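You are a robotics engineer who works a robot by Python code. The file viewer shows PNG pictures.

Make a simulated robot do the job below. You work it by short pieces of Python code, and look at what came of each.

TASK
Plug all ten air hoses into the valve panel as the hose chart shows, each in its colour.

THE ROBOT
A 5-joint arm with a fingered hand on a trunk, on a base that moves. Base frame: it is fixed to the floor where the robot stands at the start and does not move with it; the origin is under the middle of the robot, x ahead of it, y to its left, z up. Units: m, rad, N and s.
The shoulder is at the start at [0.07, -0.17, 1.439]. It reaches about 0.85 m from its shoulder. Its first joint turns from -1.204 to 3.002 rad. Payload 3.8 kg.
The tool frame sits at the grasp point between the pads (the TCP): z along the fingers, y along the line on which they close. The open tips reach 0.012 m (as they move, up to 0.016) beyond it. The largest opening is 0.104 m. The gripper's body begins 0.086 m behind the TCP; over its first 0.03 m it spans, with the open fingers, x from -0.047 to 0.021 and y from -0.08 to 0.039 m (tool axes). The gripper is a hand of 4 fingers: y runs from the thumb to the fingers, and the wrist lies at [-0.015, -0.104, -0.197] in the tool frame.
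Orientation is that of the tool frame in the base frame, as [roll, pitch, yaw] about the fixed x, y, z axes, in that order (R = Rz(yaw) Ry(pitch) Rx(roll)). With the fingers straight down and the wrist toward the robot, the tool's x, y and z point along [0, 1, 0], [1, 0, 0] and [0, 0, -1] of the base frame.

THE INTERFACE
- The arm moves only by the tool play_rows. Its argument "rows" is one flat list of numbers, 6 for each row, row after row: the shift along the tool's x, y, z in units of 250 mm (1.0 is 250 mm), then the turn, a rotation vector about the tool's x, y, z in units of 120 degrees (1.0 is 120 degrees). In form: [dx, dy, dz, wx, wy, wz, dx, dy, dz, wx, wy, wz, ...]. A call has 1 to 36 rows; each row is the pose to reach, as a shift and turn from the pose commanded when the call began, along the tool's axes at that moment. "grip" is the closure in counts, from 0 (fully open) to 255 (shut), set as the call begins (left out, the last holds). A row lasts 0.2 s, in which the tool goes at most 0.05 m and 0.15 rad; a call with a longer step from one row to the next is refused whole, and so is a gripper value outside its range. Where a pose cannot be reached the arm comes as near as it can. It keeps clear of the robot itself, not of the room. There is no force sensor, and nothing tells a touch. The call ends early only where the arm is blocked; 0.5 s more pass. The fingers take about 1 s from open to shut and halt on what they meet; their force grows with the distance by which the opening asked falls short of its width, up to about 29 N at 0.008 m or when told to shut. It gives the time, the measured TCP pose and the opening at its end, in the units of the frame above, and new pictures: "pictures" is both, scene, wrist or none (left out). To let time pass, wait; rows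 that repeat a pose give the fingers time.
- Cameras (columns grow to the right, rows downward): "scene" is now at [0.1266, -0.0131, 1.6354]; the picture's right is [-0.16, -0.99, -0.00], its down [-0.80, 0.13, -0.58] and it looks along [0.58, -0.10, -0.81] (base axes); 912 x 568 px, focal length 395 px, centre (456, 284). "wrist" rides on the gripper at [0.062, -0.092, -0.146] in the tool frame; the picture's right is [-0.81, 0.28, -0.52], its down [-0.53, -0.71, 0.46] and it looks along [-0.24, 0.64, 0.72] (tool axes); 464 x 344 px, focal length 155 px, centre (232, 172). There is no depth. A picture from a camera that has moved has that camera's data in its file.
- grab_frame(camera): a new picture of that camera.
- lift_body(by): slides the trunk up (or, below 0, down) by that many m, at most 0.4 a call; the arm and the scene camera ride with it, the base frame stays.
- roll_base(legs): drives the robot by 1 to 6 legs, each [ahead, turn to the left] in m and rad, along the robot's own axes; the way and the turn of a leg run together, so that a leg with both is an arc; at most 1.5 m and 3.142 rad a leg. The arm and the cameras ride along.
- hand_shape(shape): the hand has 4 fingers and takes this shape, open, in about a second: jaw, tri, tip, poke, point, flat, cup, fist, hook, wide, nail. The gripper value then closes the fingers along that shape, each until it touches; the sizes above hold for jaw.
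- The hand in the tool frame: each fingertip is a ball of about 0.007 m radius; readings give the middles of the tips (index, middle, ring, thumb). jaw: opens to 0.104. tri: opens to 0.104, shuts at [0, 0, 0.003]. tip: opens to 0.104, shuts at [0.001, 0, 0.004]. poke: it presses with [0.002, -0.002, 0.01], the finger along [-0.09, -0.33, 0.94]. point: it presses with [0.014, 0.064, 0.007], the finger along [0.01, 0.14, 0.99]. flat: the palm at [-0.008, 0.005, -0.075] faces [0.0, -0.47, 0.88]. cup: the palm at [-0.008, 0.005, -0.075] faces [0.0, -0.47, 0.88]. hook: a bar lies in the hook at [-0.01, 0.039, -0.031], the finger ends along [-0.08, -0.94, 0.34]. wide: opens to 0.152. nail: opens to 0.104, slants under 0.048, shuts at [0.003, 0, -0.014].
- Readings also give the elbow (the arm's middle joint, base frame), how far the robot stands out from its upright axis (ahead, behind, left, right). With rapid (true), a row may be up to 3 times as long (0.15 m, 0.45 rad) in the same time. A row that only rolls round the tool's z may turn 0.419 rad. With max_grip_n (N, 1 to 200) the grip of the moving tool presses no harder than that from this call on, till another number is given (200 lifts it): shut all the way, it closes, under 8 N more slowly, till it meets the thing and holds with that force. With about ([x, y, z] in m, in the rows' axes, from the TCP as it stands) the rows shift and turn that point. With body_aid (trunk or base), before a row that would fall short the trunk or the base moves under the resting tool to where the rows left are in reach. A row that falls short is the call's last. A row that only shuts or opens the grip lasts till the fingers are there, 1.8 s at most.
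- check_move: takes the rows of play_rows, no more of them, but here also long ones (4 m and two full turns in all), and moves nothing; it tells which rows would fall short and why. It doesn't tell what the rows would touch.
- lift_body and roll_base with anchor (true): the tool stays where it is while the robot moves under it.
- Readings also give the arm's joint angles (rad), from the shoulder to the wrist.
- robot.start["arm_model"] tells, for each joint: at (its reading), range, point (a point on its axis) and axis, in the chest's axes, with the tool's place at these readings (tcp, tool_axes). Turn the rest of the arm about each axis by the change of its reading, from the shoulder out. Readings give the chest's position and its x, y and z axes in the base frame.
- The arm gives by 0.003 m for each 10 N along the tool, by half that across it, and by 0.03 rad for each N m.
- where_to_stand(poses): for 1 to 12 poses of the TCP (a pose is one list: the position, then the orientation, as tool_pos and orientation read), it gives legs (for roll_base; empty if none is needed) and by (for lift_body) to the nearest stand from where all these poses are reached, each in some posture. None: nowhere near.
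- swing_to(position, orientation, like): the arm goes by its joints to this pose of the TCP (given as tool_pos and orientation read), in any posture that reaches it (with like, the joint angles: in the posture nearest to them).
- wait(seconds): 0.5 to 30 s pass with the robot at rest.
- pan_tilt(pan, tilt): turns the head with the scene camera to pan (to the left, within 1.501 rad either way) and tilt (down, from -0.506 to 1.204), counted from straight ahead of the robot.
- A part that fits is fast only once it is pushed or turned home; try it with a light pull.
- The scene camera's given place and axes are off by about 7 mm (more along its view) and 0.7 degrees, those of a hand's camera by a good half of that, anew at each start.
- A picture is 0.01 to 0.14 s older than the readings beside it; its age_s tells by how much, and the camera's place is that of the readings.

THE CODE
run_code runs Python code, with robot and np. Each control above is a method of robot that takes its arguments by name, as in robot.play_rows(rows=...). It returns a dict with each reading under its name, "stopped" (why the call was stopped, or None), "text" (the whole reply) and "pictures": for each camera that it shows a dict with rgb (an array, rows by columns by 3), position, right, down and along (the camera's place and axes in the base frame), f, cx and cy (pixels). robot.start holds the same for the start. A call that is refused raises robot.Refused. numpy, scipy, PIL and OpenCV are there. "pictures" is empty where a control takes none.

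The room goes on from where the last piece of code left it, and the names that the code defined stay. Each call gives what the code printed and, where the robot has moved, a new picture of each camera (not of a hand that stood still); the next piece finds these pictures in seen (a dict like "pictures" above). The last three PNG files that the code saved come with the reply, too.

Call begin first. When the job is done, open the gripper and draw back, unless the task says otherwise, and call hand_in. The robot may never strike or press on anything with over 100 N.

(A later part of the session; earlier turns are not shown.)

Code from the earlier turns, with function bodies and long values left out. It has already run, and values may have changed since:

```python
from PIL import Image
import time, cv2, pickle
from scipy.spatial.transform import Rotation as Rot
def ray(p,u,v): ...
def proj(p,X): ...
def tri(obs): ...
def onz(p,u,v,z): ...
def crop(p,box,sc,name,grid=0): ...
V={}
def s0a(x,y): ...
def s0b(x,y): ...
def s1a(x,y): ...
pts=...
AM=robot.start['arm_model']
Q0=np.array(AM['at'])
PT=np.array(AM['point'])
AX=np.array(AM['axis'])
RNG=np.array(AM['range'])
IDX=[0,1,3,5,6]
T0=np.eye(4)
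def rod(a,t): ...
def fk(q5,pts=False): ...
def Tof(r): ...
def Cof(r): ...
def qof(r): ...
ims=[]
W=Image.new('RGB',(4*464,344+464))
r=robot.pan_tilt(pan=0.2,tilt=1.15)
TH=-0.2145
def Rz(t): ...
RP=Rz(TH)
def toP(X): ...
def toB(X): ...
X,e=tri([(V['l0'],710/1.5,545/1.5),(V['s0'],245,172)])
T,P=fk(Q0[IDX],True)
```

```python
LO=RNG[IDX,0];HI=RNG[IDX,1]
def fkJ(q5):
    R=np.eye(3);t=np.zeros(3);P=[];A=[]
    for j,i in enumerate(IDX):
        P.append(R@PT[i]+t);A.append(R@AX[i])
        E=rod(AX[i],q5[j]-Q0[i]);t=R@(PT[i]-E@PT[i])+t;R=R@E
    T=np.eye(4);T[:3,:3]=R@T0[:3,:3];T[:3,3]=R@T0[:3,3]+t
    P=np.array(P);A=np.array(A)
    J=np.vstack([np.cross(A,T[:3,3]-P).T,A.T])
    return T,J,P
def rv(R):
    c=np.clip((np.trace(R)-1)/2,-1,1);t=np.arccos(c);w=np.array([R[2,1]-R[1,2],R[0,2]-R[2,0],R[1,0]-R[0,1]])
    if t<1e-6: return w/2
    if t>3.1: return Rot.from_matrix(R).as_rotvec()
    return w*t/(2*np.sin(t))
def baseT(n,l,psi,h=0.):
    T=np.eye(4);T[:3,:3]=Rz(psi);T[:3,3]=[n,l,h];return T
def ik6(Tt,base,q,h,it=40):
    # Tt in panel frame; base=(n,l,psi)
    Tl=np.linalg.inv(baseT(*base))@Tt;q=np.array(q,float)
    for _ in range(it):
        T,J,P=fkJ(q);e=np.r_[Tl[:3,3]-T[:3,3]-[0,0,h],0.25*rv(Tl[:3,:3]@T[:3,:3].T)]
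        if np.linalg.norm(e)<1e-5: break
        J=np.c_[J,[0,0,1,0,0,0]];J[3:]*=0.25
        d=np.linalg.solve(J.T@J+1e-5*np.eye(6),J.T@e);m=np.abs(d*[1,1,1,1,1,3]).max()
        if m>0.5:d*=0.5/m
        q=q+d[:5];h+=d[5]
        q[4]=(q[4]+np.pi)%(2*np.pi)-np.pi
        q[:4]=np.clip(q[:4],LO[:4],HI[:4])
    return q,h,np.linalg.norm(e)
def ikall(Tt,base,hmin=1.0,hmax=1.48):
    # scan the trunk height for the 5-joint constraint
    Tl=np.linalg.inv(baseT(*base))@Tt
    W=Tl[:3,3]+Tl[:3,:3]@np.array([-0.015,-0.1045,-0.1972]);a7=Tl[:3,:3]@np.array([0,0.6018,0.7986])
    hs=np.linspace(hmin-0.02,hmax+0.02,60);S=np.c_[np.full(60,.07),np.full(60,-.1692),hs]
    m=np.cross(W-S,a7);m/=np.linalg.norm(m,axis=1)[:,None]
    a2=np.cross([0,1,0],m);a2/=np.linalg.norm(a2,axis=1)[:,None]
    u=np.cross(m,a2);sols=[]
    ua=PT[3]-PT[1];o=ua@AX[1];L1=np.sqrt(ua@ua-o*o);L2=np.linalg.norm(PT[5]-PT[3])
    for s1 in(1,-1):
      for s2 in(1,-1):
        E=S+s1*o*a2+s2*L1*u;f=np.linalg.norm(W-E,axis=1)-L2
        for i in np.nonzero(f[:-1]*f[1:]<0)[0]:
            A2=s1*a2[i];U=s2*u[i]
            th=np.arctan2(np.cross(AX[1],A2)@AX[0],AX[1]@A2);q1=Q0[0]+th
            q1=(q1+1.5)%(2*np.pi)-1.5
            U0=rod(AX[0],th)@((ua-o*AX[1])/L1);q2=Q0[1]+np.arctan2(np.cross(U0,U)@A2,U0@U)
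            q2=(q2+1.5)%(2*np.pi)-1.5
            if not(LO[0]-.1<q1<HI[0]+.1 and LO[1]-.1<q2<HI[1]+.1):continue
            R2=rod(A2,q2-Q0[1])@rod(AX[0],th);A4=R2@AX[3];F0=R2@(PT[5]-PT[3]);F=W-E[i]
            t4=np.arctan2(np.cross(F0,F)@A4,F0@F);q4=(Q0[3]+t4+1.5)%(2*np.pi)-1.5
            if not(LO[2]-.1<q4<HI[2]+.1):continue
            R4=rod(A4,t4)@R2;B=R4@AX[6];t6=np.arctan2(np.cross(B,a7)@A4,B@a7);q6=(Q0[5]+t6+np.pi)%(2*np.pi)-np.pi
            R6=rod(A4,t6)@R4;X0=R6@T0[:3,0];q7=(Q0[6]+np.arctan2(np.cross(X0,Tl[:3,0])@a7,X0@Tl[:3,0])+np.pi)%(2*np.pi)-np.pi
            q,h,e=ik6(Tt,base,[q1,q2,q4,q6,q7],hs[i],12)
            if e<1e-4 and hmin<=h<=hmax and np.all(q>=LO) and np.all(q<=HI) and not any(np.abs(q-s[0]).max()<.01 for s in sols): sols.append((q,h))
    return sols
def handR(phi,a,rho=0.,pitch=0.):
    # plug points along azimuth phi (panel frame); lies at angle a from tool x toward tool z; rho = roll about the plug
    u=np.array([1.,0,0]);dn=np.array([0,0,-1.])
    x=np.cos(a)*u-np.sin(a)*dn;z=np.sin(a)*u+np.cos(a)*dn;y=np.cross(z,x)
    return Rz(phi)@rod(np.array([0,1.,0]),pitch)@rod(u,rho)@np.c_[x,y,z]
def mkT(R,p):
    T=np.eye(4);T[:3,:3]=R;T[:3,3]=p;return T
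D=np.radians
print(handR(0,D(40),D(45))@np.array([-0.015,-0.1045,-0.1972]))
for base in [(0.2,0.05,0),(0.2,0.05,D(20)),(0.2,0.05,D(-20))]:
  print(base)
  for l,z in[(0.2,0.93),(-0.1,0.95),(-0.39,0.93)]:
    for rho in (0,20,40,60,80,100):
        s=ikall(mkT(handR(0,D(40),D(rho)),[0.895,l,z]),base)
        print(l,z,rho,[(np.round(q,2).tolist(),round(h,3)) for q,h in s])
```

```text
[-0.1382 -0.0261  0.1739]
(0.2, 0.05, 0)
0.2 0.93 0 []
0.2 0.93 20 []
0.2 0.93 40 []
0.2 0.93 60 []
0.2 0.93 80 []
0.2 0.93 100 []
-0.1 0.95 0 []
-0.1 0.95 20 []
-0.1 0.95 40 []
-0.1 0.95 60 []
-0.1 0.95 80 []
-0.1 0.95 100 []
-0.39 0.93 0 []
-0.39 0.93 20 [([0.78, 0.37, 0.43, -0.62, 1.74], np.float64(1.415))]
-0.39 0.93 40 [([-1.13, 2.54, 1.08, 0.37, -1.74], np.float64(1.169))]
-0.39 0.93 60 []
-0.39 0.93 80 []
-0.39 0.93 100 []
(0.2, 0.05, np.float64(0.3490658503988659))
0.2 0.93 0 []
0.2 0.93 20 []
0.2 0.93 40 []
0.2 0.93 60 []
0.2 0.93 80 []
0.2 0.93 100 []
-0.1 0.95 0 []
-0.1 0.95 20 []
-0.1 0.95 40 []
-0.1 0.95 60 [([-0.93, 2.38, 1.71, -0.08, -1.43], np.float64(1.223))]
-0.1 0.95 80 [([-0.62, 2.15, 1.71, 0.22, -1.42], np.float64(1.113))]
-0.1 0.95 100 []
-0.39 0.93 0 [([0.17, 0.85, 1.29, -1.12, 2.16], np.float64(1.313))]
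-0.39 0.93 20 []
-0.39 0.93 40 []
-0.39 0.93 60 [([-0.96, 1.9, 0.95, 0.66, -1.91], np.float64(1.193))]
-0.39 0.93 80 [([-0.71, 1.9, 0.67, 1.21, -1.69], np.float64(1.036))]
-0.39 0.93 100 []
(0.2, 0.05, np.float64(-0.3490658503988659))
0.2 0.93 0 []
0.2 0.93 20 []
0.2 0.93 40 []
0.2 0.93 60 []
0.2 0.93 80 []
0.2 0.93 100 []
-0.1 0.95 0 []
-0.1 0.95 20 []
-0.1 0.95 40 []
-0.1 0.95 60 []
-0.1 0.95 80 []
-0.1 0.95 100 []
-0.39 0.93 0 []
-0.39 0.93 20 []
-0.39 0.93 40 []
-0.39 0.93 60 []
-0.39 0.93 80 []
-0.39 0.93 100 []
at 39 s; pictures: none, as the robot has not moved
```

```python
ZT=0.853
# obstacle boxes in the panel frame (lo,hi)
BOX={'table':([0.519,-0.548,0.80],[1.01,0.352,ZT]),'plate':([0.972,-0.52,ZT],[1.05,0.325,1.45]),
 'valve':([0.92,-0.24,0.915],[0.98,0.047,1.075]),'lcyl':([0.92,0.115,0.91],[0.98,0.27,1.19]),'rcyl':([0.92,-0.465,0.91],[0.98,-0.31,1.21]),
 'shelf':([0.57,0.385,0],[1.1,1.4,2.0]),'wall':([1.08,-2,0],[1.5,2,2.5]),'bench':([-1,-2.0,0],[1.1,-1.3,0.95])}
def boxd(P,lo,hi):
    d=np.maximum(np.array(lo)-P,P-np.array(hi));return np.linalg.norm(np.maximum(d,0),axis=-1)+np.minimum(d.max(-1),0)
HS=np.array([[0.062,-0.092,-0.146,0.028],[0.03,-0.085,-0.15,0.02],[-0.015,-0.0714,-0.153,0.042],[-0.015,-0.1045,-0.197,0.05],[-0.012,-0.035,-0.11,0.036],[-0.012,0.01,-0.085,0.034],[0.004,-0.04,-0.055,0.02]])
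def spheres(q,h,base):
    T,J,P=fkJ(q);B=baseT(*base,h)
    S=[np.r_[T[:3,:3]@s[:3]+T[:3,3],s[3]] for s in HS]
    for t in np.linspace(0,1,6): S.append(np.r_[P[3]*(1-t)+P[2]*t,0.05+0.015*t])
    for t in np.linspace(0.2,1,4): S.append(np.r_[P[2]*(1-t)+P[1]*t,0.065])
    S=np.array(S);S[:,:3]=S[:,:3]@B[:3,:3].T+B[:3,3];return S
def clear(q,h,base,det=False):
    S=spheres(q,h,base);d={k:(boxd(S[:,:3],*b)-S[:,3]) for k,b in BOX.items()}
    k=min(d,key=lambda k:d[k].min())
    return (d[k].min(),k,int(d[k].argmin())) if det else d[k].min()
def marg(q): return float(np.min(np.minimum(q-LO,HI-q)))
def smin(q):
    T,J,P=fkJ(q);J=np.c_[J,[0,0,1,0,0,0]];J[3:]*=0.25;return np.linalg.svd(J)[1][-1]
t=time.time()
p=np.array([0.68,-0.1,ZT+0.007])
for phi in range(-180,180,20):
    res=[]
    Tt=mkT(handR(D(phi),D(32)),p)
    for nb in (0.1,0.24):
      for lb in np.arange(-0.7,0.61,0.1):
        for ps in range(-90,91,15):
            b=(nb,lb,D(ps))
            for q,h in ikall(Tt,b,1.1,1.46):
                if marg(q)>0.12 and clear(q,h,b)>0.01: res.append((abs(ps)+60*abs(lb-0.05),nb,round(lb,2),ps,np.round(q,2).tolist(),round(h,2),round(smin(q),3)))
    res.sort()
    print(phi,len(res),[tuple(float(x) if not isinstance(x,list) else x for x in r_[1:]) for r_ in res[:3]])
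print(time.time()-t)
```

```text
-180 21 [(0.24, 0.1, 15.0, [-0.87, 2.31, 1.59, 1.19, 1.51], 1.1, 0.073), (0.24, -0.0, 30.0, [-0.99, 2.1, 1.71, 0.88, 1.5], 1.19, 0.113), (0.1, -0.0, 45.0, [-1.02, 1.9, 1.1, 1.35, 1.55], 1.16, 0.091)]
-160 7 [(0.1, -0.2, 60.0, [-0.94, 2.01, 1.14, 1.38, 1.61], 1.12, 0.082), (0.24, -0.3, 60.0, [-0.73, 2.13, 1.76, 0.86, 1.83], 1.1, 0.081), (0.1, -0.3, 75.0, [-0.96, 1.83, 1.02, 1.35, 1.66], 1.15, 0.086)]
-140 1 [(0.24, -0.5, 90.0, [-0.85, 1.97, 1.22, 1.24, 1.77], 1.11, 0.082)]
-120 0 []
-100 0 []
-80 5 [(0.24, 0.5, 15.0, [0.4, 0.78, 0.59, -1.6, 2.87], 1.34, 0.057), (0.24, 0.6, 15.0, [0.57, 1.02, 0.5, -1.62, 2.6], 1.21, 0.043), (0.1, -0.0, 45.0, [0.74, 0.46, 0.21, -1.78, -2.8], 1.39, 0.041)]
-60 5 [(0.24, 0.5, 15.0, [0.15, 0.76, 0.79, -1.4, 2.77], 1.39, 0.058), (0.24, 0.6, 15.0, [0.39, 0.9, 0.38, -1.15, 2.55], 1.33, 0.061), (0.1, 0.4, 30.0, [0.39, 0.81, 0.51, -1.46, 2.79], 1.35, 0.061)]
-40 9 [(0.24, 0.5, 0.0, [0.15, 0.84, 1.57, -1.73, 2.32], 1.22, 0.056), (0.24, 0.6, 0.0, [0.28, 0.86, 1.09, -1.34, 2.22], 1.26, 0.059), (0.24, 0.4, 15.0, [-0.21, 0.77, 1.5, -1.6, 2.77], 1.36, 0.07)]
-20 14 [(0.24, 0.4, 0.0, [-0.05, 0.82, 1.94, -1.72, 2.23], 1.21, 0.061), (0.24, 0.5, 0.0, [-0.04, 0.82, 1.46, -1.23, 2.23], 1.31, 0.063), (0.24, 0.3, 15.0, [-0.39, 0.86, 2.05, -1.79, 2.67], 1.27, 0.076)]
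0 21 [(0.24, 0.3, 0.0, [-0.1, 0.76, 2.26, -1.74, 2.01], 1.18, 0.05), (0.1, 0.4, 0.0, [0.34, 0.66, 1.57, -1.39, 1.7], 1.19, 0.043), (0.24, 0.4, 0.0, [-0.25, 0.83, 1.79, -1.17, 2.13], 1.3, 0.06)]
20 24 [(0.1, 0.3, 0.0, [0.17, 0.5, 1.6, -1.1, 1.5], 1.28, 0.037), (0.24, 0.3, 0.0, [-0.33, 0.76, 1.99, -1.08, 1.89], 1.29, 0.047), (0.24, 0.4, 0.0, [-0.17, 0.64, 1.24, -0.46, 1.73], 1.43, 0.015)]
40 25 [(0.24, 0.2, 0.0, [-0.3, 0.41, 1.76, -0.68, 1.35], 1.39, 0.015), (0.24, 0.3, 0.0, [-0.76, 1.59, 2.08, -0.7, 2.57], 1.22, 0.043), (0.1, 0.1, 15.0, [-0.06, 0.52, 1.96, -1.22, 1.55], 1.26, 0.042)]
60 31 [(0.1, -0.0, 0.0, [0.27, -0.08, 1.96, -1.41, 0.7], 1.19, 0.006), (0.24, 0.2, 0.0, [-0.73, 1.75, 2.26, -0.62, 2.5], 1.17, 0.058), (0.24, 0.3, 0.0, [-0.75, 1.54, 1.89, -0.25, 2.29], 1.23, 0.077)]
80 39 [(0.24, 0.2, 0.0, [-0.73, 1.75, 2.06, -0.17, 2.26], 1.18, 0.091), (0.24, 0.3, 0.0, [-0.76, 1.66, 1.71, 0.18, 2.16], 1.22, 0.106), (0.1, 0.1, 15.0, [-0.7, 1.96, 1.97, -0.26, 2.65], 1.14, 0.092)]
100 50 [(0.24, 0.2, 0.0, [-0.72, 1.88, 1.89, 0.26, 2.14], 1.16, 0.104), (0.24, 0.3, 0.0, [-0.77, 1.81, 1.55, 0.59, 2.06], 1.17, 0.102), (0.1, 0.1, 15.0, [-0.64, 1.98, 1.79, 0.2, 2.45], 1.11, 0.095)]
120 48 [(0.24, 0.1, 15.0, [-0.86, 1.72, 1.88, 0.3, 1.87], 1.23, 0.114), (0.24, -0.0, 15.0, [-0.69, 1.95, 2.21, 0.02, 2.16], 1.14, 0.092), (0.24, 0.2, 15.0, [-0.92, 1.63, 1.55, 0.62, 1.77], 1.25, 0.115)]
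140 47 [(0.24, 0.1, 15.0, [-0.86, 1.92, 1.77, 0.63, 1.79], 1.19, 0.111), (0.24, 0.2, 15.0, [-0.96, 1.83, 1.45, 0.92, 1.65], 1.21, 0.11), (0.24, 0.3, 15.0, [-1.0, 1.79, 1.08, 1.27, 1.6], 1.19, 0.095)]
160 37 [(0.24, 0.1, 15.0, [-0.85, 2.12, 1.67, 0.93, 1.67], 1.14, 0.097), (0.24, 0.2, 15.0, [-1.03, 2.02, 1.36, 1.17, 1.49], 1.18, 0.104), (0.24, -0.0, 30.0, [-0.97, 1.88, 1.78, 0.63, 1.63], 1.22, 0.118)]
4.756678581237793
at 39 s; pictures: none, as the robot has not moved
```

```python
FS=np.array([[0,-0.013,0.003,0.007],[0.002,-0.024,-0.006,0.008],[0.004,-0.035,-0.017,0.01],[0.004,-0.04,-0.035,0.014],[0,0.012,0.004,0.007],[0.003,0.024,-0.008,0.008],[0.006,0.034,-0.025,0.009],[0.008,0.035,-0.05,0.01],[-0.01,0.01,-0.035,0.012],[-0.027,0.01,-0.04,0.012]])
def vis(q,h,base,X):
    S=spheres(q,h,base);T=baseT(*base,h)@fk(q)
    S=np.vstack([S,np.c_[FS[:,:3]@T[:3,:3].T+T[:3,3],FS[:,3]]])
    B=baseT(*base,h);C=B[:3,:3]@np.array([0.12,-0.03,0.2])+B[:3,3]
    v=C-X;L=np.linalg.norm(v);v/=L;w=S[:,:3]-X;t=np.clip(w@v,1e-3,L);d=np.linalg.norm(w-t[:,None]*v,axis=1)-S[:,3]
    a=d/np.maximum(t,0.02)
    return float(np.degrees(a.min())),int(a.argmin()),v
for l,z in[(0.2,0.93),(-0.1,0.95),(-0.39,0.93)]:
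  for a in (32,):
    res=[]
    for rho in range(-20,141,10):
      Tt=mkT(handR(0,D(a),D(rho)),[0.89,l,z]);best=[]
      for nb in (0.15,0.26):
        for lb in np.arange(-0.6,0.71,0.1):
          for ps in range(-60,61,10):
            b=(nb,lb,D(ps))
            for q,h in ikall(Tt,b,1.05,1.46):
                if marg(q)>0.12 and clear(q,h,b)>0.005:
                    vv=vis(q,h,b,np.array([0.92,l,z]));best.append((round(vv[0],1),vv[1],nb,float(round(lb,2)),ps,np.round(q,2).tolist(),float(round(h,2))))
      best.sort(reverse=True)
      bp=[x for x in best if x[5][4]>0];bn=[x for x in best if x[5][4]<0]
      print(l,a,rho,len(bp),bp[:1],len(bn),bn[:1])
```

```text
0.2 32 -20 0 [] 0 []
0.2 32 -10 0 [] 0 []
0.2 32 0 16 [(-4.8, 8, 0.15, 0.6, 20, [0.74, 0.84, 1.35, -1.67, 1.66], 1.1)] 0 []
0.2 32 10 14 [(-3.6, 8, 0.15, 0.5, 20, [0.75, 0.68, 1.45, -1.81, 1.78], 1.13)] 0 []
0.2 32 20 10 [(-7.3, 6, 0.26, 0.5, 10, [0.26, 0.42, 1.37, -1.24, 1.99], 1.41)] 0 []
0.2 32 30 12 [(0.7, 18, 0.15, 0.4, 10, [0.94, 0.29, 1.34, -1.85, 1.86], 1.12)] 0 []
0.2 32 40 6 [(-7.2, 20, 0.26, 0.3, 10, [0.3, 0.1, 1.44, -1.32, 2.09], 1.41)] 0 []
0.2 32 50 5 [(-6.0, 9, 0.15, -0.2, 60, [1.05, 0.39, 1.0, -1.67, 2.71], 1.13)] 2 [(8.7, 18, 0.26, 0.7, 0, [-1.0, 2.34, 0.9, 0.86, -1.94], 1.11)]
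0.2 32 60 2 [(-8.7, 20, 0.26, 0.1, 10, [0.39, -0.21, 1.27, -1.17, 2.21], 1.4)] 26 [(9.5, 15, 0.26, 0.7, 10, [-0.96, 2.05, 0.79, 1.02, -1.99], 1.12)]
0.2 32 70 1 [(-7.7, 6, 0.26, -0.1, 30, [0.49, -0.16, 1.26, -1.12, 2.6], 1.34)] 49 [(10.2, 17, 0.26, 0.6, 10, [-0.83, 2.03, 1.18, 0.8, -1.9], 1.15)]
0.2 32 80 1 [(-7.9, 6, 0.26, -0.2, 30, [0.66, -0.28, 1.06, -0.99, 2.7], 1.28)] 46 [(11.8, 17, 0.26, 0.6, 10, [-0.68, 2.01, 1.08, 1.05, -1.78], 1.06)]
0.2 32 90 1 [(5.1, 15, 0.15, 0.5, 60, [2.5, 1.83, 0.27, -1.81, 1.33], 1.12)] 44 [(10.3, 16, 0.26, 0.5, 20, [-0.71, 1.67, 1.32, 0.77, -1.89], 1.19)]
0.2 32 100 0 [] 39 [(11.1, 16, 0.26, 0.6, 20, [-0.56, 1.66, 0.85, 1.34, -1.75], 1.08)]
0.2 32 110 0 [] 33 [(11.8, 16, 0.26, 0.5, 20, [-0.48, 1.53, 1.23, 1.05, -1.73], 1.12)]
0.2 32 120 0 [] 0 []
0.2 32 130 0 [] 0 []
0.2 32 140 0 [] 0 []
-0.1 32 -20 27 [(-1.5, 4, 0.26, 0.4, 40, [-0.61, 1.09, 1.16, -1.06, 2.79], 1.41)] 0 []
-0.1 32 -10 24 [(-3.2, 2, 0.26, 0.3, 40, [-0.47, 0.97, 1.3, -1.16, 2.73], 1.45)] 0 []
-0.1 32 0 23 [(-3.1, 6, 0.26, 0.5, 10, [0.57, 0.73, 0.44, -0.54, 1.67], 1.42)] 0 []
-0.1 32 10 16 [(-3.6, 8, 0.15, 0.2, 20, [0.75, 0.68, 1.45, -1.81, 1.78], 1.15)] 0 []
-0.1 32 20 5 [(-7.3, 6, 0.26, 0.2, 10, [0.26, 0.42, 1.37, -1.24, 1.99], 1.43)] 0 []
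-0.1 32 30 12 [(0.8, 18, 0.15, 0.1, 10, [0.94, 0.29, 1.34, -1.85, 1.86], 1.14)] 0 []
-0.1 32 40 6 [(-7.2, 20, 0.26, -0.0, 10, [0.3, 0.1, 1.44, -1.32, 2.09], 1.43)] 0 []
-0.1 32 50 5 [(1.5, 12, 0.15, 0.3, 60, [1.98, 1.76, 0.45, -1.71, 1.19], 1.06)] 3 [(8.7, 18, 0.26, 0.4, 0, [-1.0, 2.34, 0.9, 0.86, -1.94], 1.13)]
-0.1 32 60 3 [(4.4, 17, 0.15, 0.3, 50, [2.09, 1.57, 0.28, -1.71, 1.26], 1.05)] 30 [(9.5, 15, 0.26, 0.4, 10, [-0.96, 2.05, 0.79, 1.02, -1.99], 1.14)]
-0.1 32 70 1 [(-7.7, 6, 0.26, -0.4, 30, [0.49, -0.16, 1.26, -1.12, 2.6], 1.36)] 54 [(10.2, 17, 0.26, 0.3, 10, [-0.83, 2.03, 1.18, 0.8, -1.9], 1.17)]
-0.1 32 80 1 [(-7.9, 6, 0.26, -0.5, 30, [0.66, -0.28, 1.06, -0.99, 2.7], 1.3)] 49 [(11.8, 17, 0.26, 0.3, 10, [-0.68, 2.01, 1.08, 1.05, -1.78], 1.08)]
-0.1 32 90 1 [(5.1, 15, 0.15, 0.2, 60, [2.5, 1.83, 0.27, -1.81, 1.33], 1.14)] 44 [(10.3, 16, 0.26, 0.2, 20, [-0.71, 1.67, 1.32, 0.77, -1.89], 1.21)]
-0.1 32 100 1 [(1.1, 16, 0.26, 0.2, 60, [2.63, 2.18, 0.21, -1.81, 1.06], 1.31)] 39 [(11.1, 16, 0.26, 0.3, 20, [-0.56, 1.66, 0.85, 1.34, -1.75], 1.1)]
-0.1 32 110 0 [] 33 [(11.8, 16, 0.26, 0.2, 20, [-0.48, 1.53, 1.23, 1.05, -1.73], 1.14)]
-0.1 32 120 0 [] 33 [(14.3, 16, 0.26, 0.1, 20, [-0.36, 1.46, 1.55, 0.79, -1.63], 1.11)]
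-0.1 32 130 0 [] 31 [(14.7, 16, 0.26, 0.1, 20, [-0.26, 1.35, 1.53, 0.85, -1.57], 1.09)]
-0.1 32 140 0 [] 0 []
-0.39 32 -20 29 [(-1.6, 4, 0.26, 0.1, 40, [-0.61, 1.09, 1.19, -1.1, 2.79], 1.38)] 0 []
-0.39 32 -10 30 [(-3.2, 2, 0.26, -0.0, 40, [-0.46, 0.97, 1.33, -1.2, 2.72], 1.42)] 0 []
-0.39 32 0 24 [(-3.3, 20, 0.26, 0.3, 0, [1.13, 0.73, 0.19, -0.63, 1.2], 1.24)] 0 []
-0.39 32 10 18 [(-4.8, 20, 0.26, 0.2, -10, [0.93, 0.43, 0.53, -0.86, 1.37], 1.31)] 0 []
-0.39 32 20 16 [(-2.0, 19, 0.26, 0.2, -20, [1.47, 0.28, 0.36, -1.27, 1.23], 1.07)] 0 []
-0.39 32 30 12 [(-0.3, 13, 0.26, 0.2, 50, [1.86, 1.84, 0.31, -1.41, 0.85], 1.08)] 0 []
-0.39 32 40 6 [(2.0, 9, 0.15, -0.3, 10, [0.97, 0.11, 1.34, -1.88, 2.02], 1.12)] 0 []
-0.39 32 50 6 [(1.2, 18, 0.15, -0.3, -10, [1.05, -0.25, 0.9, -1.52, 1.98], 1.17)] 2 [(7.8, 18, 0.26, 0.1, 0, [-1.0, 2.35, 0.96, 0.8, -1.93], 1.12)]
-0.39 32 60 4 [(2.9, 13, 0.26, 0.1, 50, [2.12, 1.8, 0.43, -1.86, 1.04], 1.07)] 30 [(9.5, 15, 0.26, 0.1, 10, [-0.96, 2.05, 0.85, 0.95, -1.99], 1.14)]
-0.39 32 70 0 [] 55 [(9.9, 17, 0.26, -0.0, 10, [-0.83, 2.04, 1.22, 0.76, -1.89], 1.15)]
-0.39 32 80 1 [(1.4, 15, 0.26, -0.0, 60, [2.4, 2.08, 0.32, -1.79, 1.01], 1.22)] 47 [(11.2, 17, 0.26, -0.0, 10, [-0.68, 2.01, 1.13, 1.0, -1.78], 1.07)]
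-0.39 32 90 0 [] 42 [(10.4, 16, 0.26, -0.1, 20, [-0.7, 1.68, 1.35, 0.74, -1.89], 1.19)]
-0.39 32 100 1 [(0.9, 16, 0.26, -0.1, 60, [2.63, 2.19, 0.16, -1.75, 1.04], 1.3)] 40 [(11.2, 16, 0.26, -0.1, 20, [-0.6, 1.61, 1.3, 0.89, -1.82], 1.16)]
-0.39 32 110 0 [] 33 [(11.9, 16, 0.26, -0.1, 20, [-0.49, 1.53, 1.27, 1.01, -1.73], 1.12)]
-0.39 32 120 0 [] 0 []
-0.39 32 130 0 [] 0 []
-0.39 32 140 0 [] 0 []
at 39 s; pictures: none, as the robot has not moved
```

```python
TPB=np.eye(4);TPB[:3,:3]=RP.T   # base -> panel frame
LOG=[]
def upd(r):
    global R_
    R_=r;LOG.append({k:v for k,v in r.items() if k not in('pictures','text')})
    if r.get('stopped'): print('STOPPED:',r['stopped'])
    return r
def basepose(r=None):
    C=TPB@Cof(r or R_);return (C[0,3],C[1,3],np.arctan2(C[1,0],C[0,0]))
def tool(r=None): return TPB@Tof(r or R_)
def hgt(r=None): return (r or R_)['chest position'][2]
def wrap(a): return (a+np.pi)%(2*np.pi)-np.pi
def state():
    b=basepose();T=tool()
    print('t=%.0f base n %.3f l %.3f psi %.1f h %.3f'%(R_['clock'],b[0],b[1],np.degrees(b[2]),hgt()),'q',qof(R_),'tcp',T[:3,3],'w',R_['width'],'out',R_['stands out'])
def pp(p):
    # picture -> panel frame
    return dict(rgb=p['rgb'],position=toP(p['position']),right=toP(p['right']),down=toP(p['down']),along=toP(p['along']),f=p['f'],cx=p['cx'],cy=p['cy'])
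g=robot.grab_frame(camera='scene');print(g.keys())
upd(r);state()
t=time.time()
b=basepose();d=np.array([0.2-b[0],0.2-b[1]]);a=np.arctan2(d[1],d[0])
r=upd(robot.roll_base(legs=[[0,a-b[2]],[float(np.linalg.norm(d)),0],[0,D(15)-a]]));print(r['text']);state()
r=upd(robot.pan_tilt(pan=-0.6,tilt=0.8))
print(time.time()-t)
```

```text
dict_keys(['stopped', 'text', 'taken', 'pictures'])
t=39 base n 0.000 l -0.000 psi 12.3 h 1.438 q [-0.925  1.194  2.22  -0.649  1.194] tcp [ 0.3474 -0.265   0.9808] w 0.0974 out [0.349, 0.272, 0.309, 0.564]
clock: 46.2
tool_pos: [0.5383, -0.1583, 0.981]
orientation: [-3.141, 0.0, 1.64]
width: 0.0974
shape: tip
fingertips: [[-0.0001, 0.0571, 0.0031], [-0.0092, -0.0042, -0.0468], [-0.0252, -0.0067, -0.0544], [0.0002, -0.0587, 0.0021]]
joint angles: [-0.925, 1.194, 0.0, 2.222, 0.0, -0.651, 1.194]
elbow: [0.2555, -0.3301, 1.3409]
trunk travel left (down, up): [-0.892, 0.048]
robot x, y, heading: [0.2355, 0.1555, 0.069]
stands out: [0.35, 0.272, 0.309, 0.563]
chest position: [0.2353, 0.1539, 1.4391]
chest axes: [[0.9976, 0.0686, -0.0005], [-0.0686, 0.9976, 0.0001], [0.0005, 0.0, 1.0]]
head pan, tilt: [0.201, 1.15]
t=46 base n 0.197 l 0.200 psi 16.2 h 1.439 q [-0.925  1.194  2.222 -0.651  1.194] tcp [ 0.5597 -0.0401  0.981 ] w 0.0974 out [0.35, 0.272, 0.309, 0.563]
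6.259283065795898
at 48 s; pictures: scene, wrist
```

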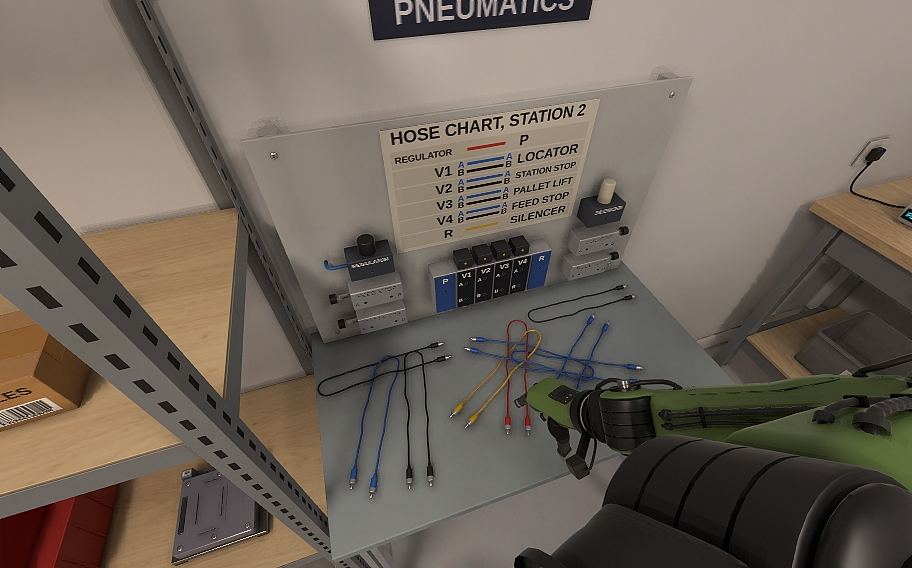

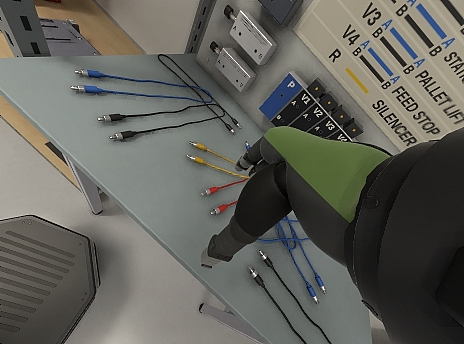

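```python
def rowsfrom(Trel_list):
    out=[]
    for T in Trel_list: out+= list(T[:3,3]/0.25)+list(rv(T[:3,:3])/D(120))
    return [float(x) for x in out]
def play(Trels,grip=None,pics=None,**kw):
    if grip is not None: kw['grip']=int(grip)
    if pics: kw['pictures']=pics
    return upd(robot.play_rows(rows=rowsfrom(Trels),**kw))
def jpath(q0,q1,sp=0.04,sr=0.13):
    ts=np.linspace(0,1,41);Ts=[fk(q0+(q1-q0)*t) for t in ts]
    c=np.r_[0,np.cumsum([max(np.linalg.norm(b[:3,3]-a[:3,3])/sp,np.linalg.norm(rv(a[:3,:3].T@b[:3,:3]))/sr,np.abs(q1-q0).max()/40/0.2) for a,b in zip(Ts,Ts[1:])])]
    N=max(1,int(np.ceil(c[-1])));return [q0+(q1-q0)*np.interp(c[-1]*(i+1)/N,c,ts) for i in range(N)]
def jmove(q1,sp=0.04,sr=0.13,verbose=False):
    q1=np.array(q1,float)
    for k in range(8):
        q0=qof(R_);path=jpath(q0,q1,sp,sr);Ti=np.linalg.inv(fk(q0));rel=[];done=True
        for q in path:
            T=Ti@fk(q)
            if len(rel)>=36 or np.linalg.norm(rv(T[:3,:3]))>2.0: done=False;break
            rel.append(T)
        r=play(rel)
        if verbose: state()
        if r['stopped']: print(r['text'][:400]);return False
        if done: return True
def lift(h):
    while abs(h-hgt())>0.004:
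        d=float(np.clip(h-hgt(),-0.4,0.4));upd(robot.lift_body(by=d))
        if abs(d)<0.4 or R_['stopped']: break
def tipclear(q,h,base):
    T=baseT(*base,h)@fk(q);P=np.array([[0,0.05,0.003],[0,-0.05,0.003],[0,0,0.01],[0.03,0,0.02]])@T[:3,:3].T+T[:3,3]
    return min(boxd(P,*b).min() for b in BOX.values())-0.008
def planmove(q1,h1,q0=None,h0=None,base=None):
    q0=qof(R_) if q0 is None else q0;h0=hgt() if h0 is None else h0;base=base or basepose();q1=np.array(q1);out=[]
    for nm,fr in [('0',[(0,1),(1,1)]),('1',[(1,0),(1,1)]),('.5',[(.5,0),(.5,1),(1,1)]),('h',[(0,.5),(1,.5),(1,1)]),('3',[(.33,0),(.33,.5),(.67,.5),(.67,1),(1,1)]),('3b',[(0,.33),(.5,.33),(.5,.67),(1,.67),(1,1)])]:
        a=np.zeros(2);c=[];zz=[]
        for f in fr:
            for t in np.linspace(0.1,1,10):
                s=a+(np.array(f)-a)*t;q=q0+(q1-q0)*s[0];h=h0+(h1-h0)*s[1]
                c.append(min(clear(q,h,base),tipclear(q,h,base)));zz.append(fk(q)[2,3]+h)
            a=np.array(f,float)
        out.append((nm,round(min(c),3),round(min(zz),3),round(max(zz),3),[(q0+(q1-q0)*f[0],h0+(h1-h0)*f[1]) for f in fr]))
    return out
def runplan(pl,**kw):
    for q,h in pl:
        if abs(h-hgt())>0.012: lift(h)
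        if np.abs(q-qof(R_)).max()>0.02:
            if not jmove(q,**kw): return False
    return True
b=basepose()
for rho in (60,70,80,90):
    print(rho,[(np.round(q,2),round(h,3),round(clear(q,h,b),3)) for q,h in ikall(mkT(handR(0,D(32),D(rho)),[0.82,-0.15,1.02]),b)])
q,h=ikall(mkT(handR(0,D(32),D(70)),[0.82,-0.15,1.02]),b)[0]
pl=planmove(q,h)
for p in pl: print(p[:4])
```

```text
60 [(array([-0.99,  1.95,  1.39,  0.35, -2.  ]), np.float64(1.36), np.float64(0.106))]
70 [(array([-0.89,  1.87,  1.32,  0.56, -1.98]), np.float64(1.323), np.float64(0.104))]
80 [(array([-0.79,  1.81,  1.26,  0.76, -1.93]), np.float64(1.282), np.float64(0.099))]
90 [(array([-0.68,  1.75,  1.2 ,  0.94, -1.85]), np.float64(1.235), np.float64(0.097))]
('0', np.float64(-0.033), np.float64(0.858), np.float64(1.02))
('1', np.float64(0.056), np.float64(0.973), np.float64(1.135))
('.5', np.float64(0.001), np.float64(0.892), np.float64(1.02))
('h', np.float64(0.024), np.float64(0.916), np.float64(1.078))
('3', np.float64(0.027), np.float64(0.924), np.float64(1.02))
('3b', np.float64(0.039), np.float64(0.93), np.float64(1.058))
at 48 s; pictures: none, as the robot has not moved
```

```python
print(q,h)
runplan(pl[1][4],verbose=True);state()
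print(tool());print(TPB@Cof(R_)@fk(qof(R_)))
def look(X,snap=True):
    # aim the head at a panel-frame point
    C=TPB@Cof(R_);v=C[:3,:3].T@(np.array(X)-C[:3,3])-np.array([0.05,0,0.2])
    pan=np.arctan2(v[1],v[0]);tilt=np.arctan2(-v[2],np.hypot(v[0],v[1])-0.05)
    return upd(robot.pan_tilt(pan=float(np.clip(pan,-1.5,1.5)),tilt=float(np.clip(tilt,-0.5,1.2))))
r=look([0.9,-0.1,1.0])
```

```text
[-0.892   1.8682  1.323   0.5614 -1.9833] 1.3231615255368077
t=53 base n 0.196 l 0.201 psi 16.3 h 1.439 q [-0.909  1.532  1.77  -0.04  -0.394] tcp [ 0.7067 -0.1575  1.0079] w 0.0974 out [0.407, 0.272, 0.309, 0.567]
t=57 base n 0.196 l 0.199 psi 16.3 h 1.438 q [-0.892  1.866  1.321  0.567 -1.984] tcp [ 0.8187 -0.1522  1.1351] w 0.0974 out [0.519, 0.272, 0.309, 0.645]
t=59 base n 0.195 l 0.199 psi 16.3 h 1.324 q [-0.892  1.868  1.325  0.56  -1.979] tcp [ 0.8199 -0.15    1.0216] w 0.0974 out [0.52, 0.272, 0.309, 0.644]
[[ 0.8463 -0.003   0.5327  0.8199]
 [-0.5021 -0.3387  0.7957 -0.15  ]
 [ 0.178  -0.9409 -0.2882  1.0216]
 [ 0.      0.      0.      1.    ]]
[[ 0.8469 -0.003   0.5318  0.8194]
 [-0.501  -0.3398  0.7959 -0.1509]
 [ 0.1783 -0.9405 -0.2893  1.0203]
 [ 0.      0.      0.      1.    ]]
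at 60 s; pictures: scene, wrist
```

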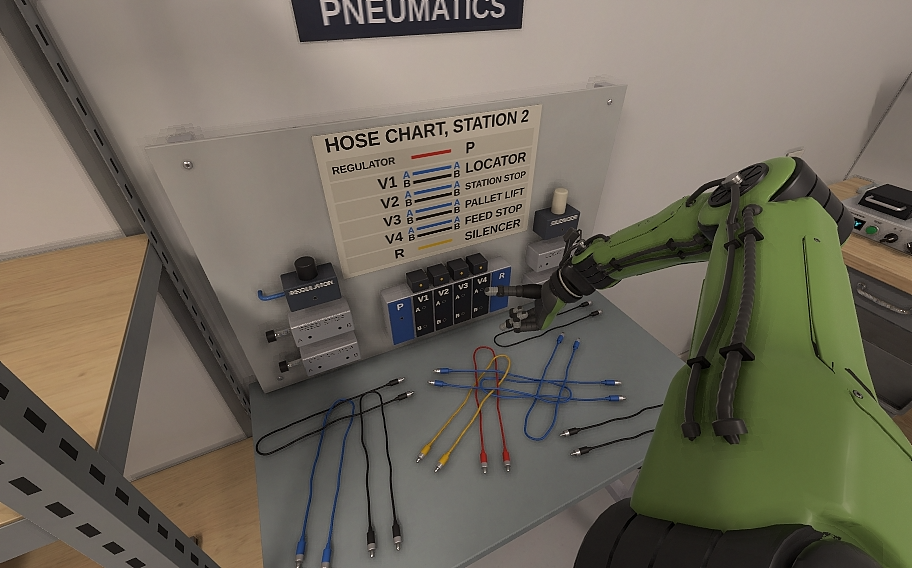

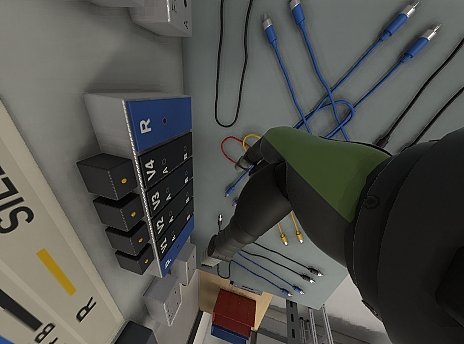

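```python
def snap():
    r=robot.grab_frame(camera='scene');s=r['pictures']['scene'];w=robot.grab_frame(camera='wrist')['pictures']['wrist']
    return dict(scene=pp(s),wrist=pp(w),T=tool(),r={k:v for k,v in R_.items() if k not in('pictures','text')},raw={'scene':{k:v for k,v in s.items() if k!='rgb'},'wrist':{k:v for k,v in w.items() if k!='rgb'}})
def ik5(p,u,q,h,base,ptool=np.zeros(3),dtool=None):
    # put tool point ptool at p and tool direction dtool along u (panel frame); roll about it is free
    B=baseT(*base,h);Bi=np.linalg.inv(B);pl=Bi[:3,:3]@p+Bi[:3,3];ul=Bi[:3,:3]@u;q=np.array(q,float)
    for _ in range(40):
        T,J,P=fkJ(q);w=T[:3,:3]@ptool;d=T[:3,:3]@dtool
        Jp=J[:3]+np.cross(J[3:].T,w).T;Jd=np.cross(J[3:].T,d).T
        e=np.r_[pl-T[:3,3]-w,0.25*(ul-d)]
        if np.linalg.norm(e)<1e-6:break
        JJ=np.vstack([Jp,0.25*Jd]);dq=np.linalg.solve(JJ.T@JJ+1e-6*np.eye(5),JJ.T@e);m=np.abs(dq).max()
        q=q+dq*(min(1,0.3/m))
    return q,np.linalg.norm(e)
DT=np.array([np.cos(D(32)),0,np.sin(D(32))])
play([np.eye(4)],grip=225)
q,e=ik5(np.array([0.87,-0.19,0.98]),np.array([1.,0,0]),qof(R_),hgt(),basepose(),dtool=DT);print(q,e,clear(q,hgt(),basepose(),True))
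jmove(q);state()
S=snap();CAL=[S]
print(robot.grab_frame(camera='scene')['taken'])
crop(S['wrist'],(100,60,340,300),5,'a.png',20)
u,v=proj(S['scene'],S['T'][:3,3]);crop(S['scene'],(u-130,v-90,u+110,v+50),6,'b.png',20)
```

```text
[-1.1648  2.1359  1.1844  0.3232 -1.9269] 4.023324741283896e-10 (np.float64(0.05575336738869531), 'valve', 6)
t=66 base n 0.195 l 0.198 psi 16.3 h 1.324 q [-1.127  2.101  1.206  0.351 -1.936] tcp [ 0.8628 -0.1872  0.9845] w 0.0106 out [0.549, 0.272, 0.309, 0.635]
at 66 s; pictures: scene, wrist, a.png, b.png
```

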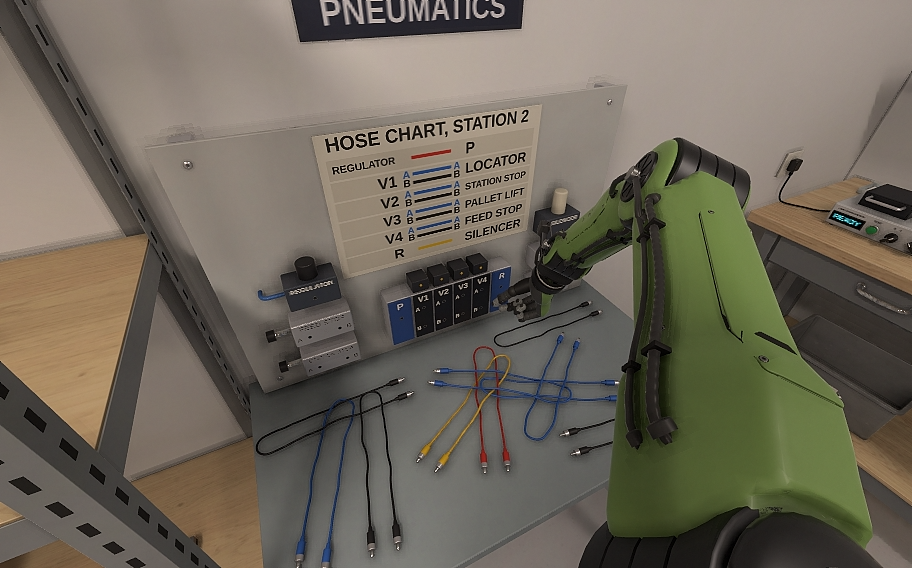

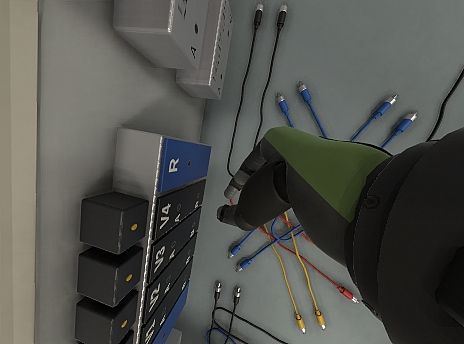

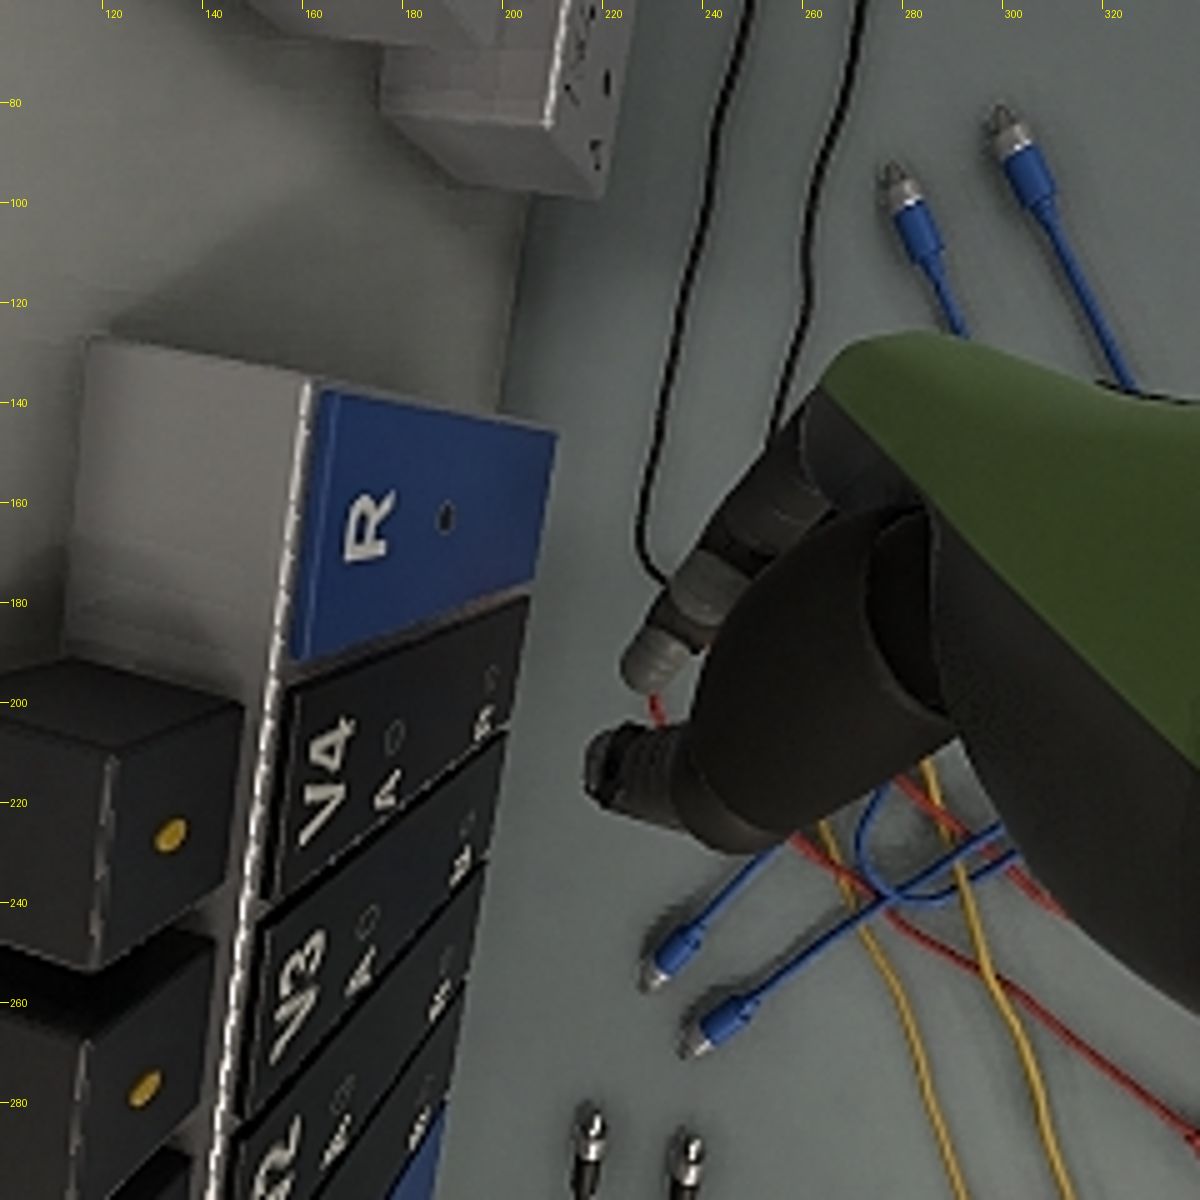

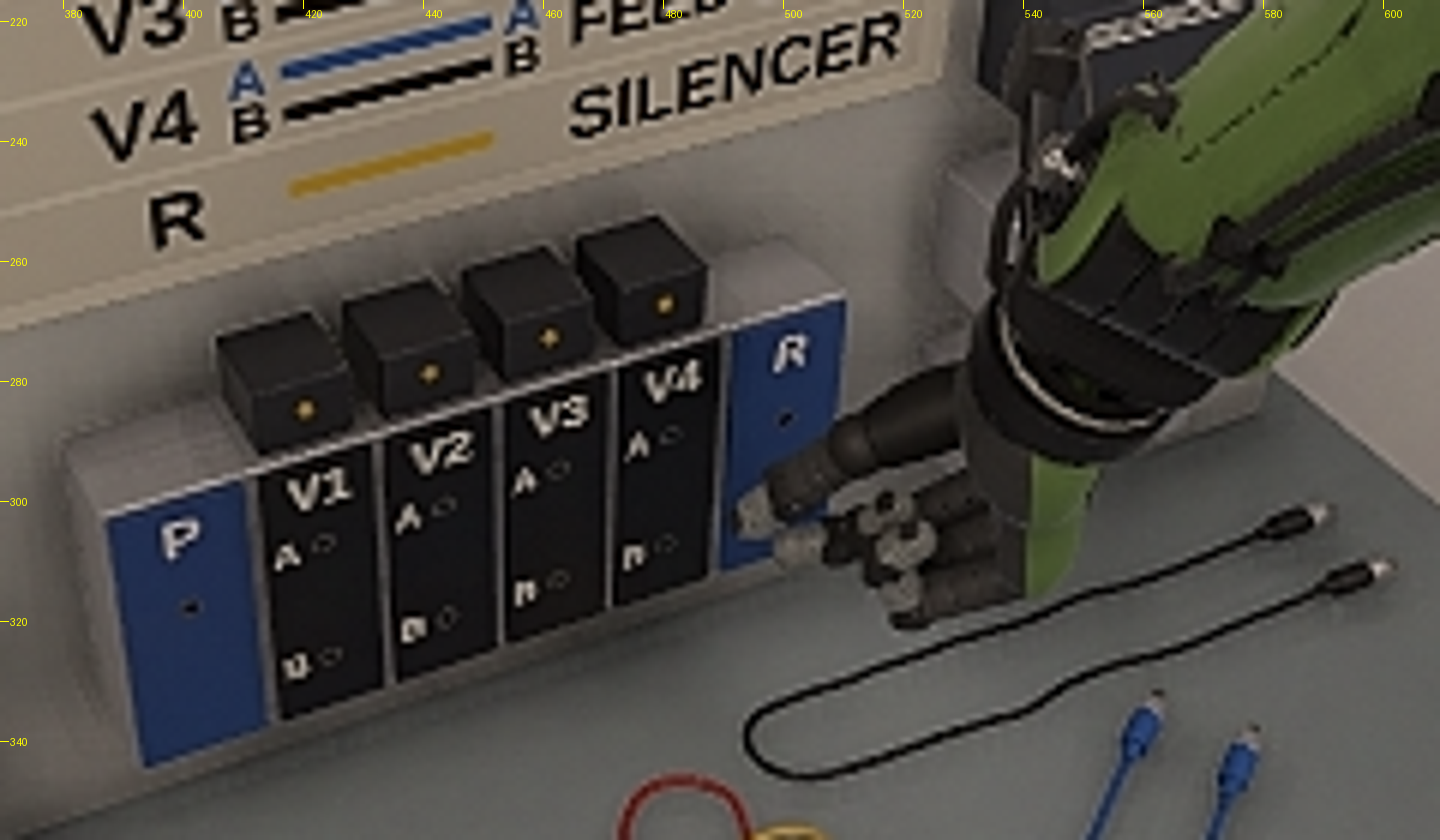

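```python
PORT={'REG':(0.1733,1.0993),'SIL':(-0.3654,1.104),'P':(0.0217,0.9893),'R':(-0.2154,0.9934),'FA':(0.2011,1.014),'FB':(0.1446,1.0148),'SA':(0.201,0.9279),'SB':(0.1448,0.9282),'LA':(-0.3386,1.0183),'LB':(-0.3935,1.0192),'PA':(-0.3393,0.9332),'PB':(-0.3951,0.9329)}
for i in range(4):
    PORT['V%dA'%(i+1)]=(-0.029-0.0458*i,1.0008+.0005*i);PORT['V%dB'%(i+1)]=(-0.029-0.0458*i,0.9455+.0008*i)
PORT={k:np.array([0.92,*v]) for k,v in PORT.items()}
b=basepose();cands=[]
for a,rho,l,z,n in [(32,90,-0.15,0.97,0.86),(32,80,-0.05,1.0,0.86),(32,100,0.0,0.96,0.85),(60,90,-0.1,1.0,0.86),(60,80,0.05,1.0,0.86),(85,90,-0.1,0.97,0.86),(85,90,0.05,0.98,0.87),(85,90,-0.25,0.98,0.85),(100,90,-0.05,0.97,0.87),(60,110,-0.2,1.02,0.85),(32,110,-0.25,1.0,0.84)]:
    s=[(q,h) for q,h in ikall(mkT(handR(0,D(a),D(rho)),[n,l,z]),b) if marg(q)>0.06 and q[4]<0]
    print(a,rho,l,z,[(np.round(q,2),round(h,3),round(clear(q,h,b),3)) for q,h in s]);cands+=s
```

```text
32 90 -0.15 0.97 [(array([-0.57,  1.91,  1.08,  1.1 , -1.66]), np.float64(1.075), np.float64(0.057))]
32 80 -0.05 1.0 [(array([-0.68,  2.01,  1.48,  0.57, -1.7 ]), np.float64(1.192), np.float64(0.066))]
32 100 0.0 0.96 [(array([-0.32,  1.96,  1.58,  0.73, -1.4 ]), np.float64(1.0), np.float64(0.052))]
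60 90 -0.1 1.0 [(array([-0.63,  1.74,  1.67,  0.09, -1.54]), np.float64(1.241), np.float64(0.086))]
60 80 0.05 1.0 [(array([-0.65,  2.33,  2.03, -0.35, -1.08]), np.float64(1.164), np.float64(0.086))]
85 90 -0.1 0.97 [(array([-0.72,  1.94,  1.93, -0.52, -1.08]), np.float64(1.202), np.float64(0.073))]
85 90 0.05 0.98 []
85 90 -0.25 0.98 [(array([-0.65,  1.55,  1.49, -0.08, -1.47]), np.float64(1.277), np.float64(0.083))]
100 90 -0.05 0.97 [(array([ 0.08,  0.49,  1.7 , -0.97, -2.51]), np.float64(1.341), np.float64(0.073))]
60 110 -0.2 1.02 [(array([-0.5 ,  1.52,  1.24,  0.7 , -1.47]), np.float64(1.245), np.float64(0.096))]
32 110 -0.25 1.0 []
at 66 s; pictures: none, as the robot has not moved
```

```python
def go(q,h,minc=0.015,prefer=None,**kw):
    assert marg(np.array(q))>0.028,('joint limit',q)
    pl=planmove(q,h);c0=min(clear(qof(R_),hgt(),basepose()),tipclear(qof(R_),hgt(),basepose()))
    best=max(pl,key=lambda p:min(p[1],0.04)-0.002*len(p[4])-0.02*(p[3]-p[2])) if prefer is None else [p for p in pl if p[0]==prefer][0]
    if best[1]<min(minc,c0-0.003): print('no clear plan',[p[:4] for p in pl]);return False
    return runplan(best[4],**kw)
def toolik(a,rho,l,z,n,neg=True):
    return [(q,h) for q,h in ikall(mkT(handR(0,D(a),D(rho)),[n,l,z]),basepose()) if marg(q)>0.06 and (q[4]<0)==neg][0]
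seq=[(60,110,-0.2,1.02,0.85),(85,90,-0.25,0.98,0.85),(60,90,-0.1,1.0,0.86),(85,90,-0.1,0.97,0.86),(60,80,0.05,1.0,0.86),(32,80,-0.05,1.0,0.86),(32,90,-0.15,0.97,0.86),(32,90,-0.02,1.0,0.85)]
looks=[(0.9,-0.3,1.0),(0.9,0.1,1.1),(0.9,-0.1,0.75),(0.9,0.3,0.9),(0.9,-0.5,1.1),(0.9,-0.1,1.0),(0.9,-0.1,1.2),(0.9,0.0,0.95)]
for s_,lk in zip(seq,looks):
    q,h=toolik(*s_)
    if not go(q,h): break
    look(lk);state();CAL.append(snap())
W=Image.new('RGB',(4*464,2*344))
for i,S in enumerate(CAL[1:9]): W.paste(Image.fromarray(S['wrist']['rgb']),(i%4*464,i//4*344))
W.save('a.png')
```

```text
t=71 base n 0.196 l 0.201 psi 16.3 h 1.244 q [-0.503  1.529  1.246  0.696 -1.475] tcp [ 0.8508 -0.1978  1.0181] w 0.0106 out [0.534, 0.272, 0.309, 0.711]
t=75 base n 0.195 l 0.200 psi 16.3 h 1.279 q [-0.648  1.541  1.477 -0.058 -1.478] tcp [ 0.8488 -0.2519  0.9794] w 0.0106 out [0.515, 0.272, 0.309, 0.665]
t=78 base n 0.195 l 0.200 psi 16.3 h 1.244 q [-0.627  1.742  1.658  0.101 -1.541] tcp [ 0.862  -0.1043  1.0019] w 0.0106 out [0.57, 0.272, 0.309, 0.595]
t=82 base n 0.195 l 0.200 psi 16.3 h 1.201 q [-0.716  1.941  1.923 -0.518 -1.079] tcp [ 0.8614 -0.1001  0.9684] w 0.0106 out [0.57, 0.272, 0.309, 0.559]
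no clear plan [('0', np.float64(0.014), np.float64(0.933), np.float64(1.0)), ('1', np.float64(0.014), np.float64(0.978), np.float64(1.036)), ('.5', np.float64(0.014), np.float64(0.973), np.float64(1.009)), ('h', np.float64(0.014), np.float64(0.951), np.float64(1.018)), ('3', np.float64(0.014), np.float64(0.972), np.float64(1.002)), ('3b', np.float64(0.014), np.float64(0.958), np.float64(1.012))]
at 82 s; pictures: scene, wrist, a.png
```

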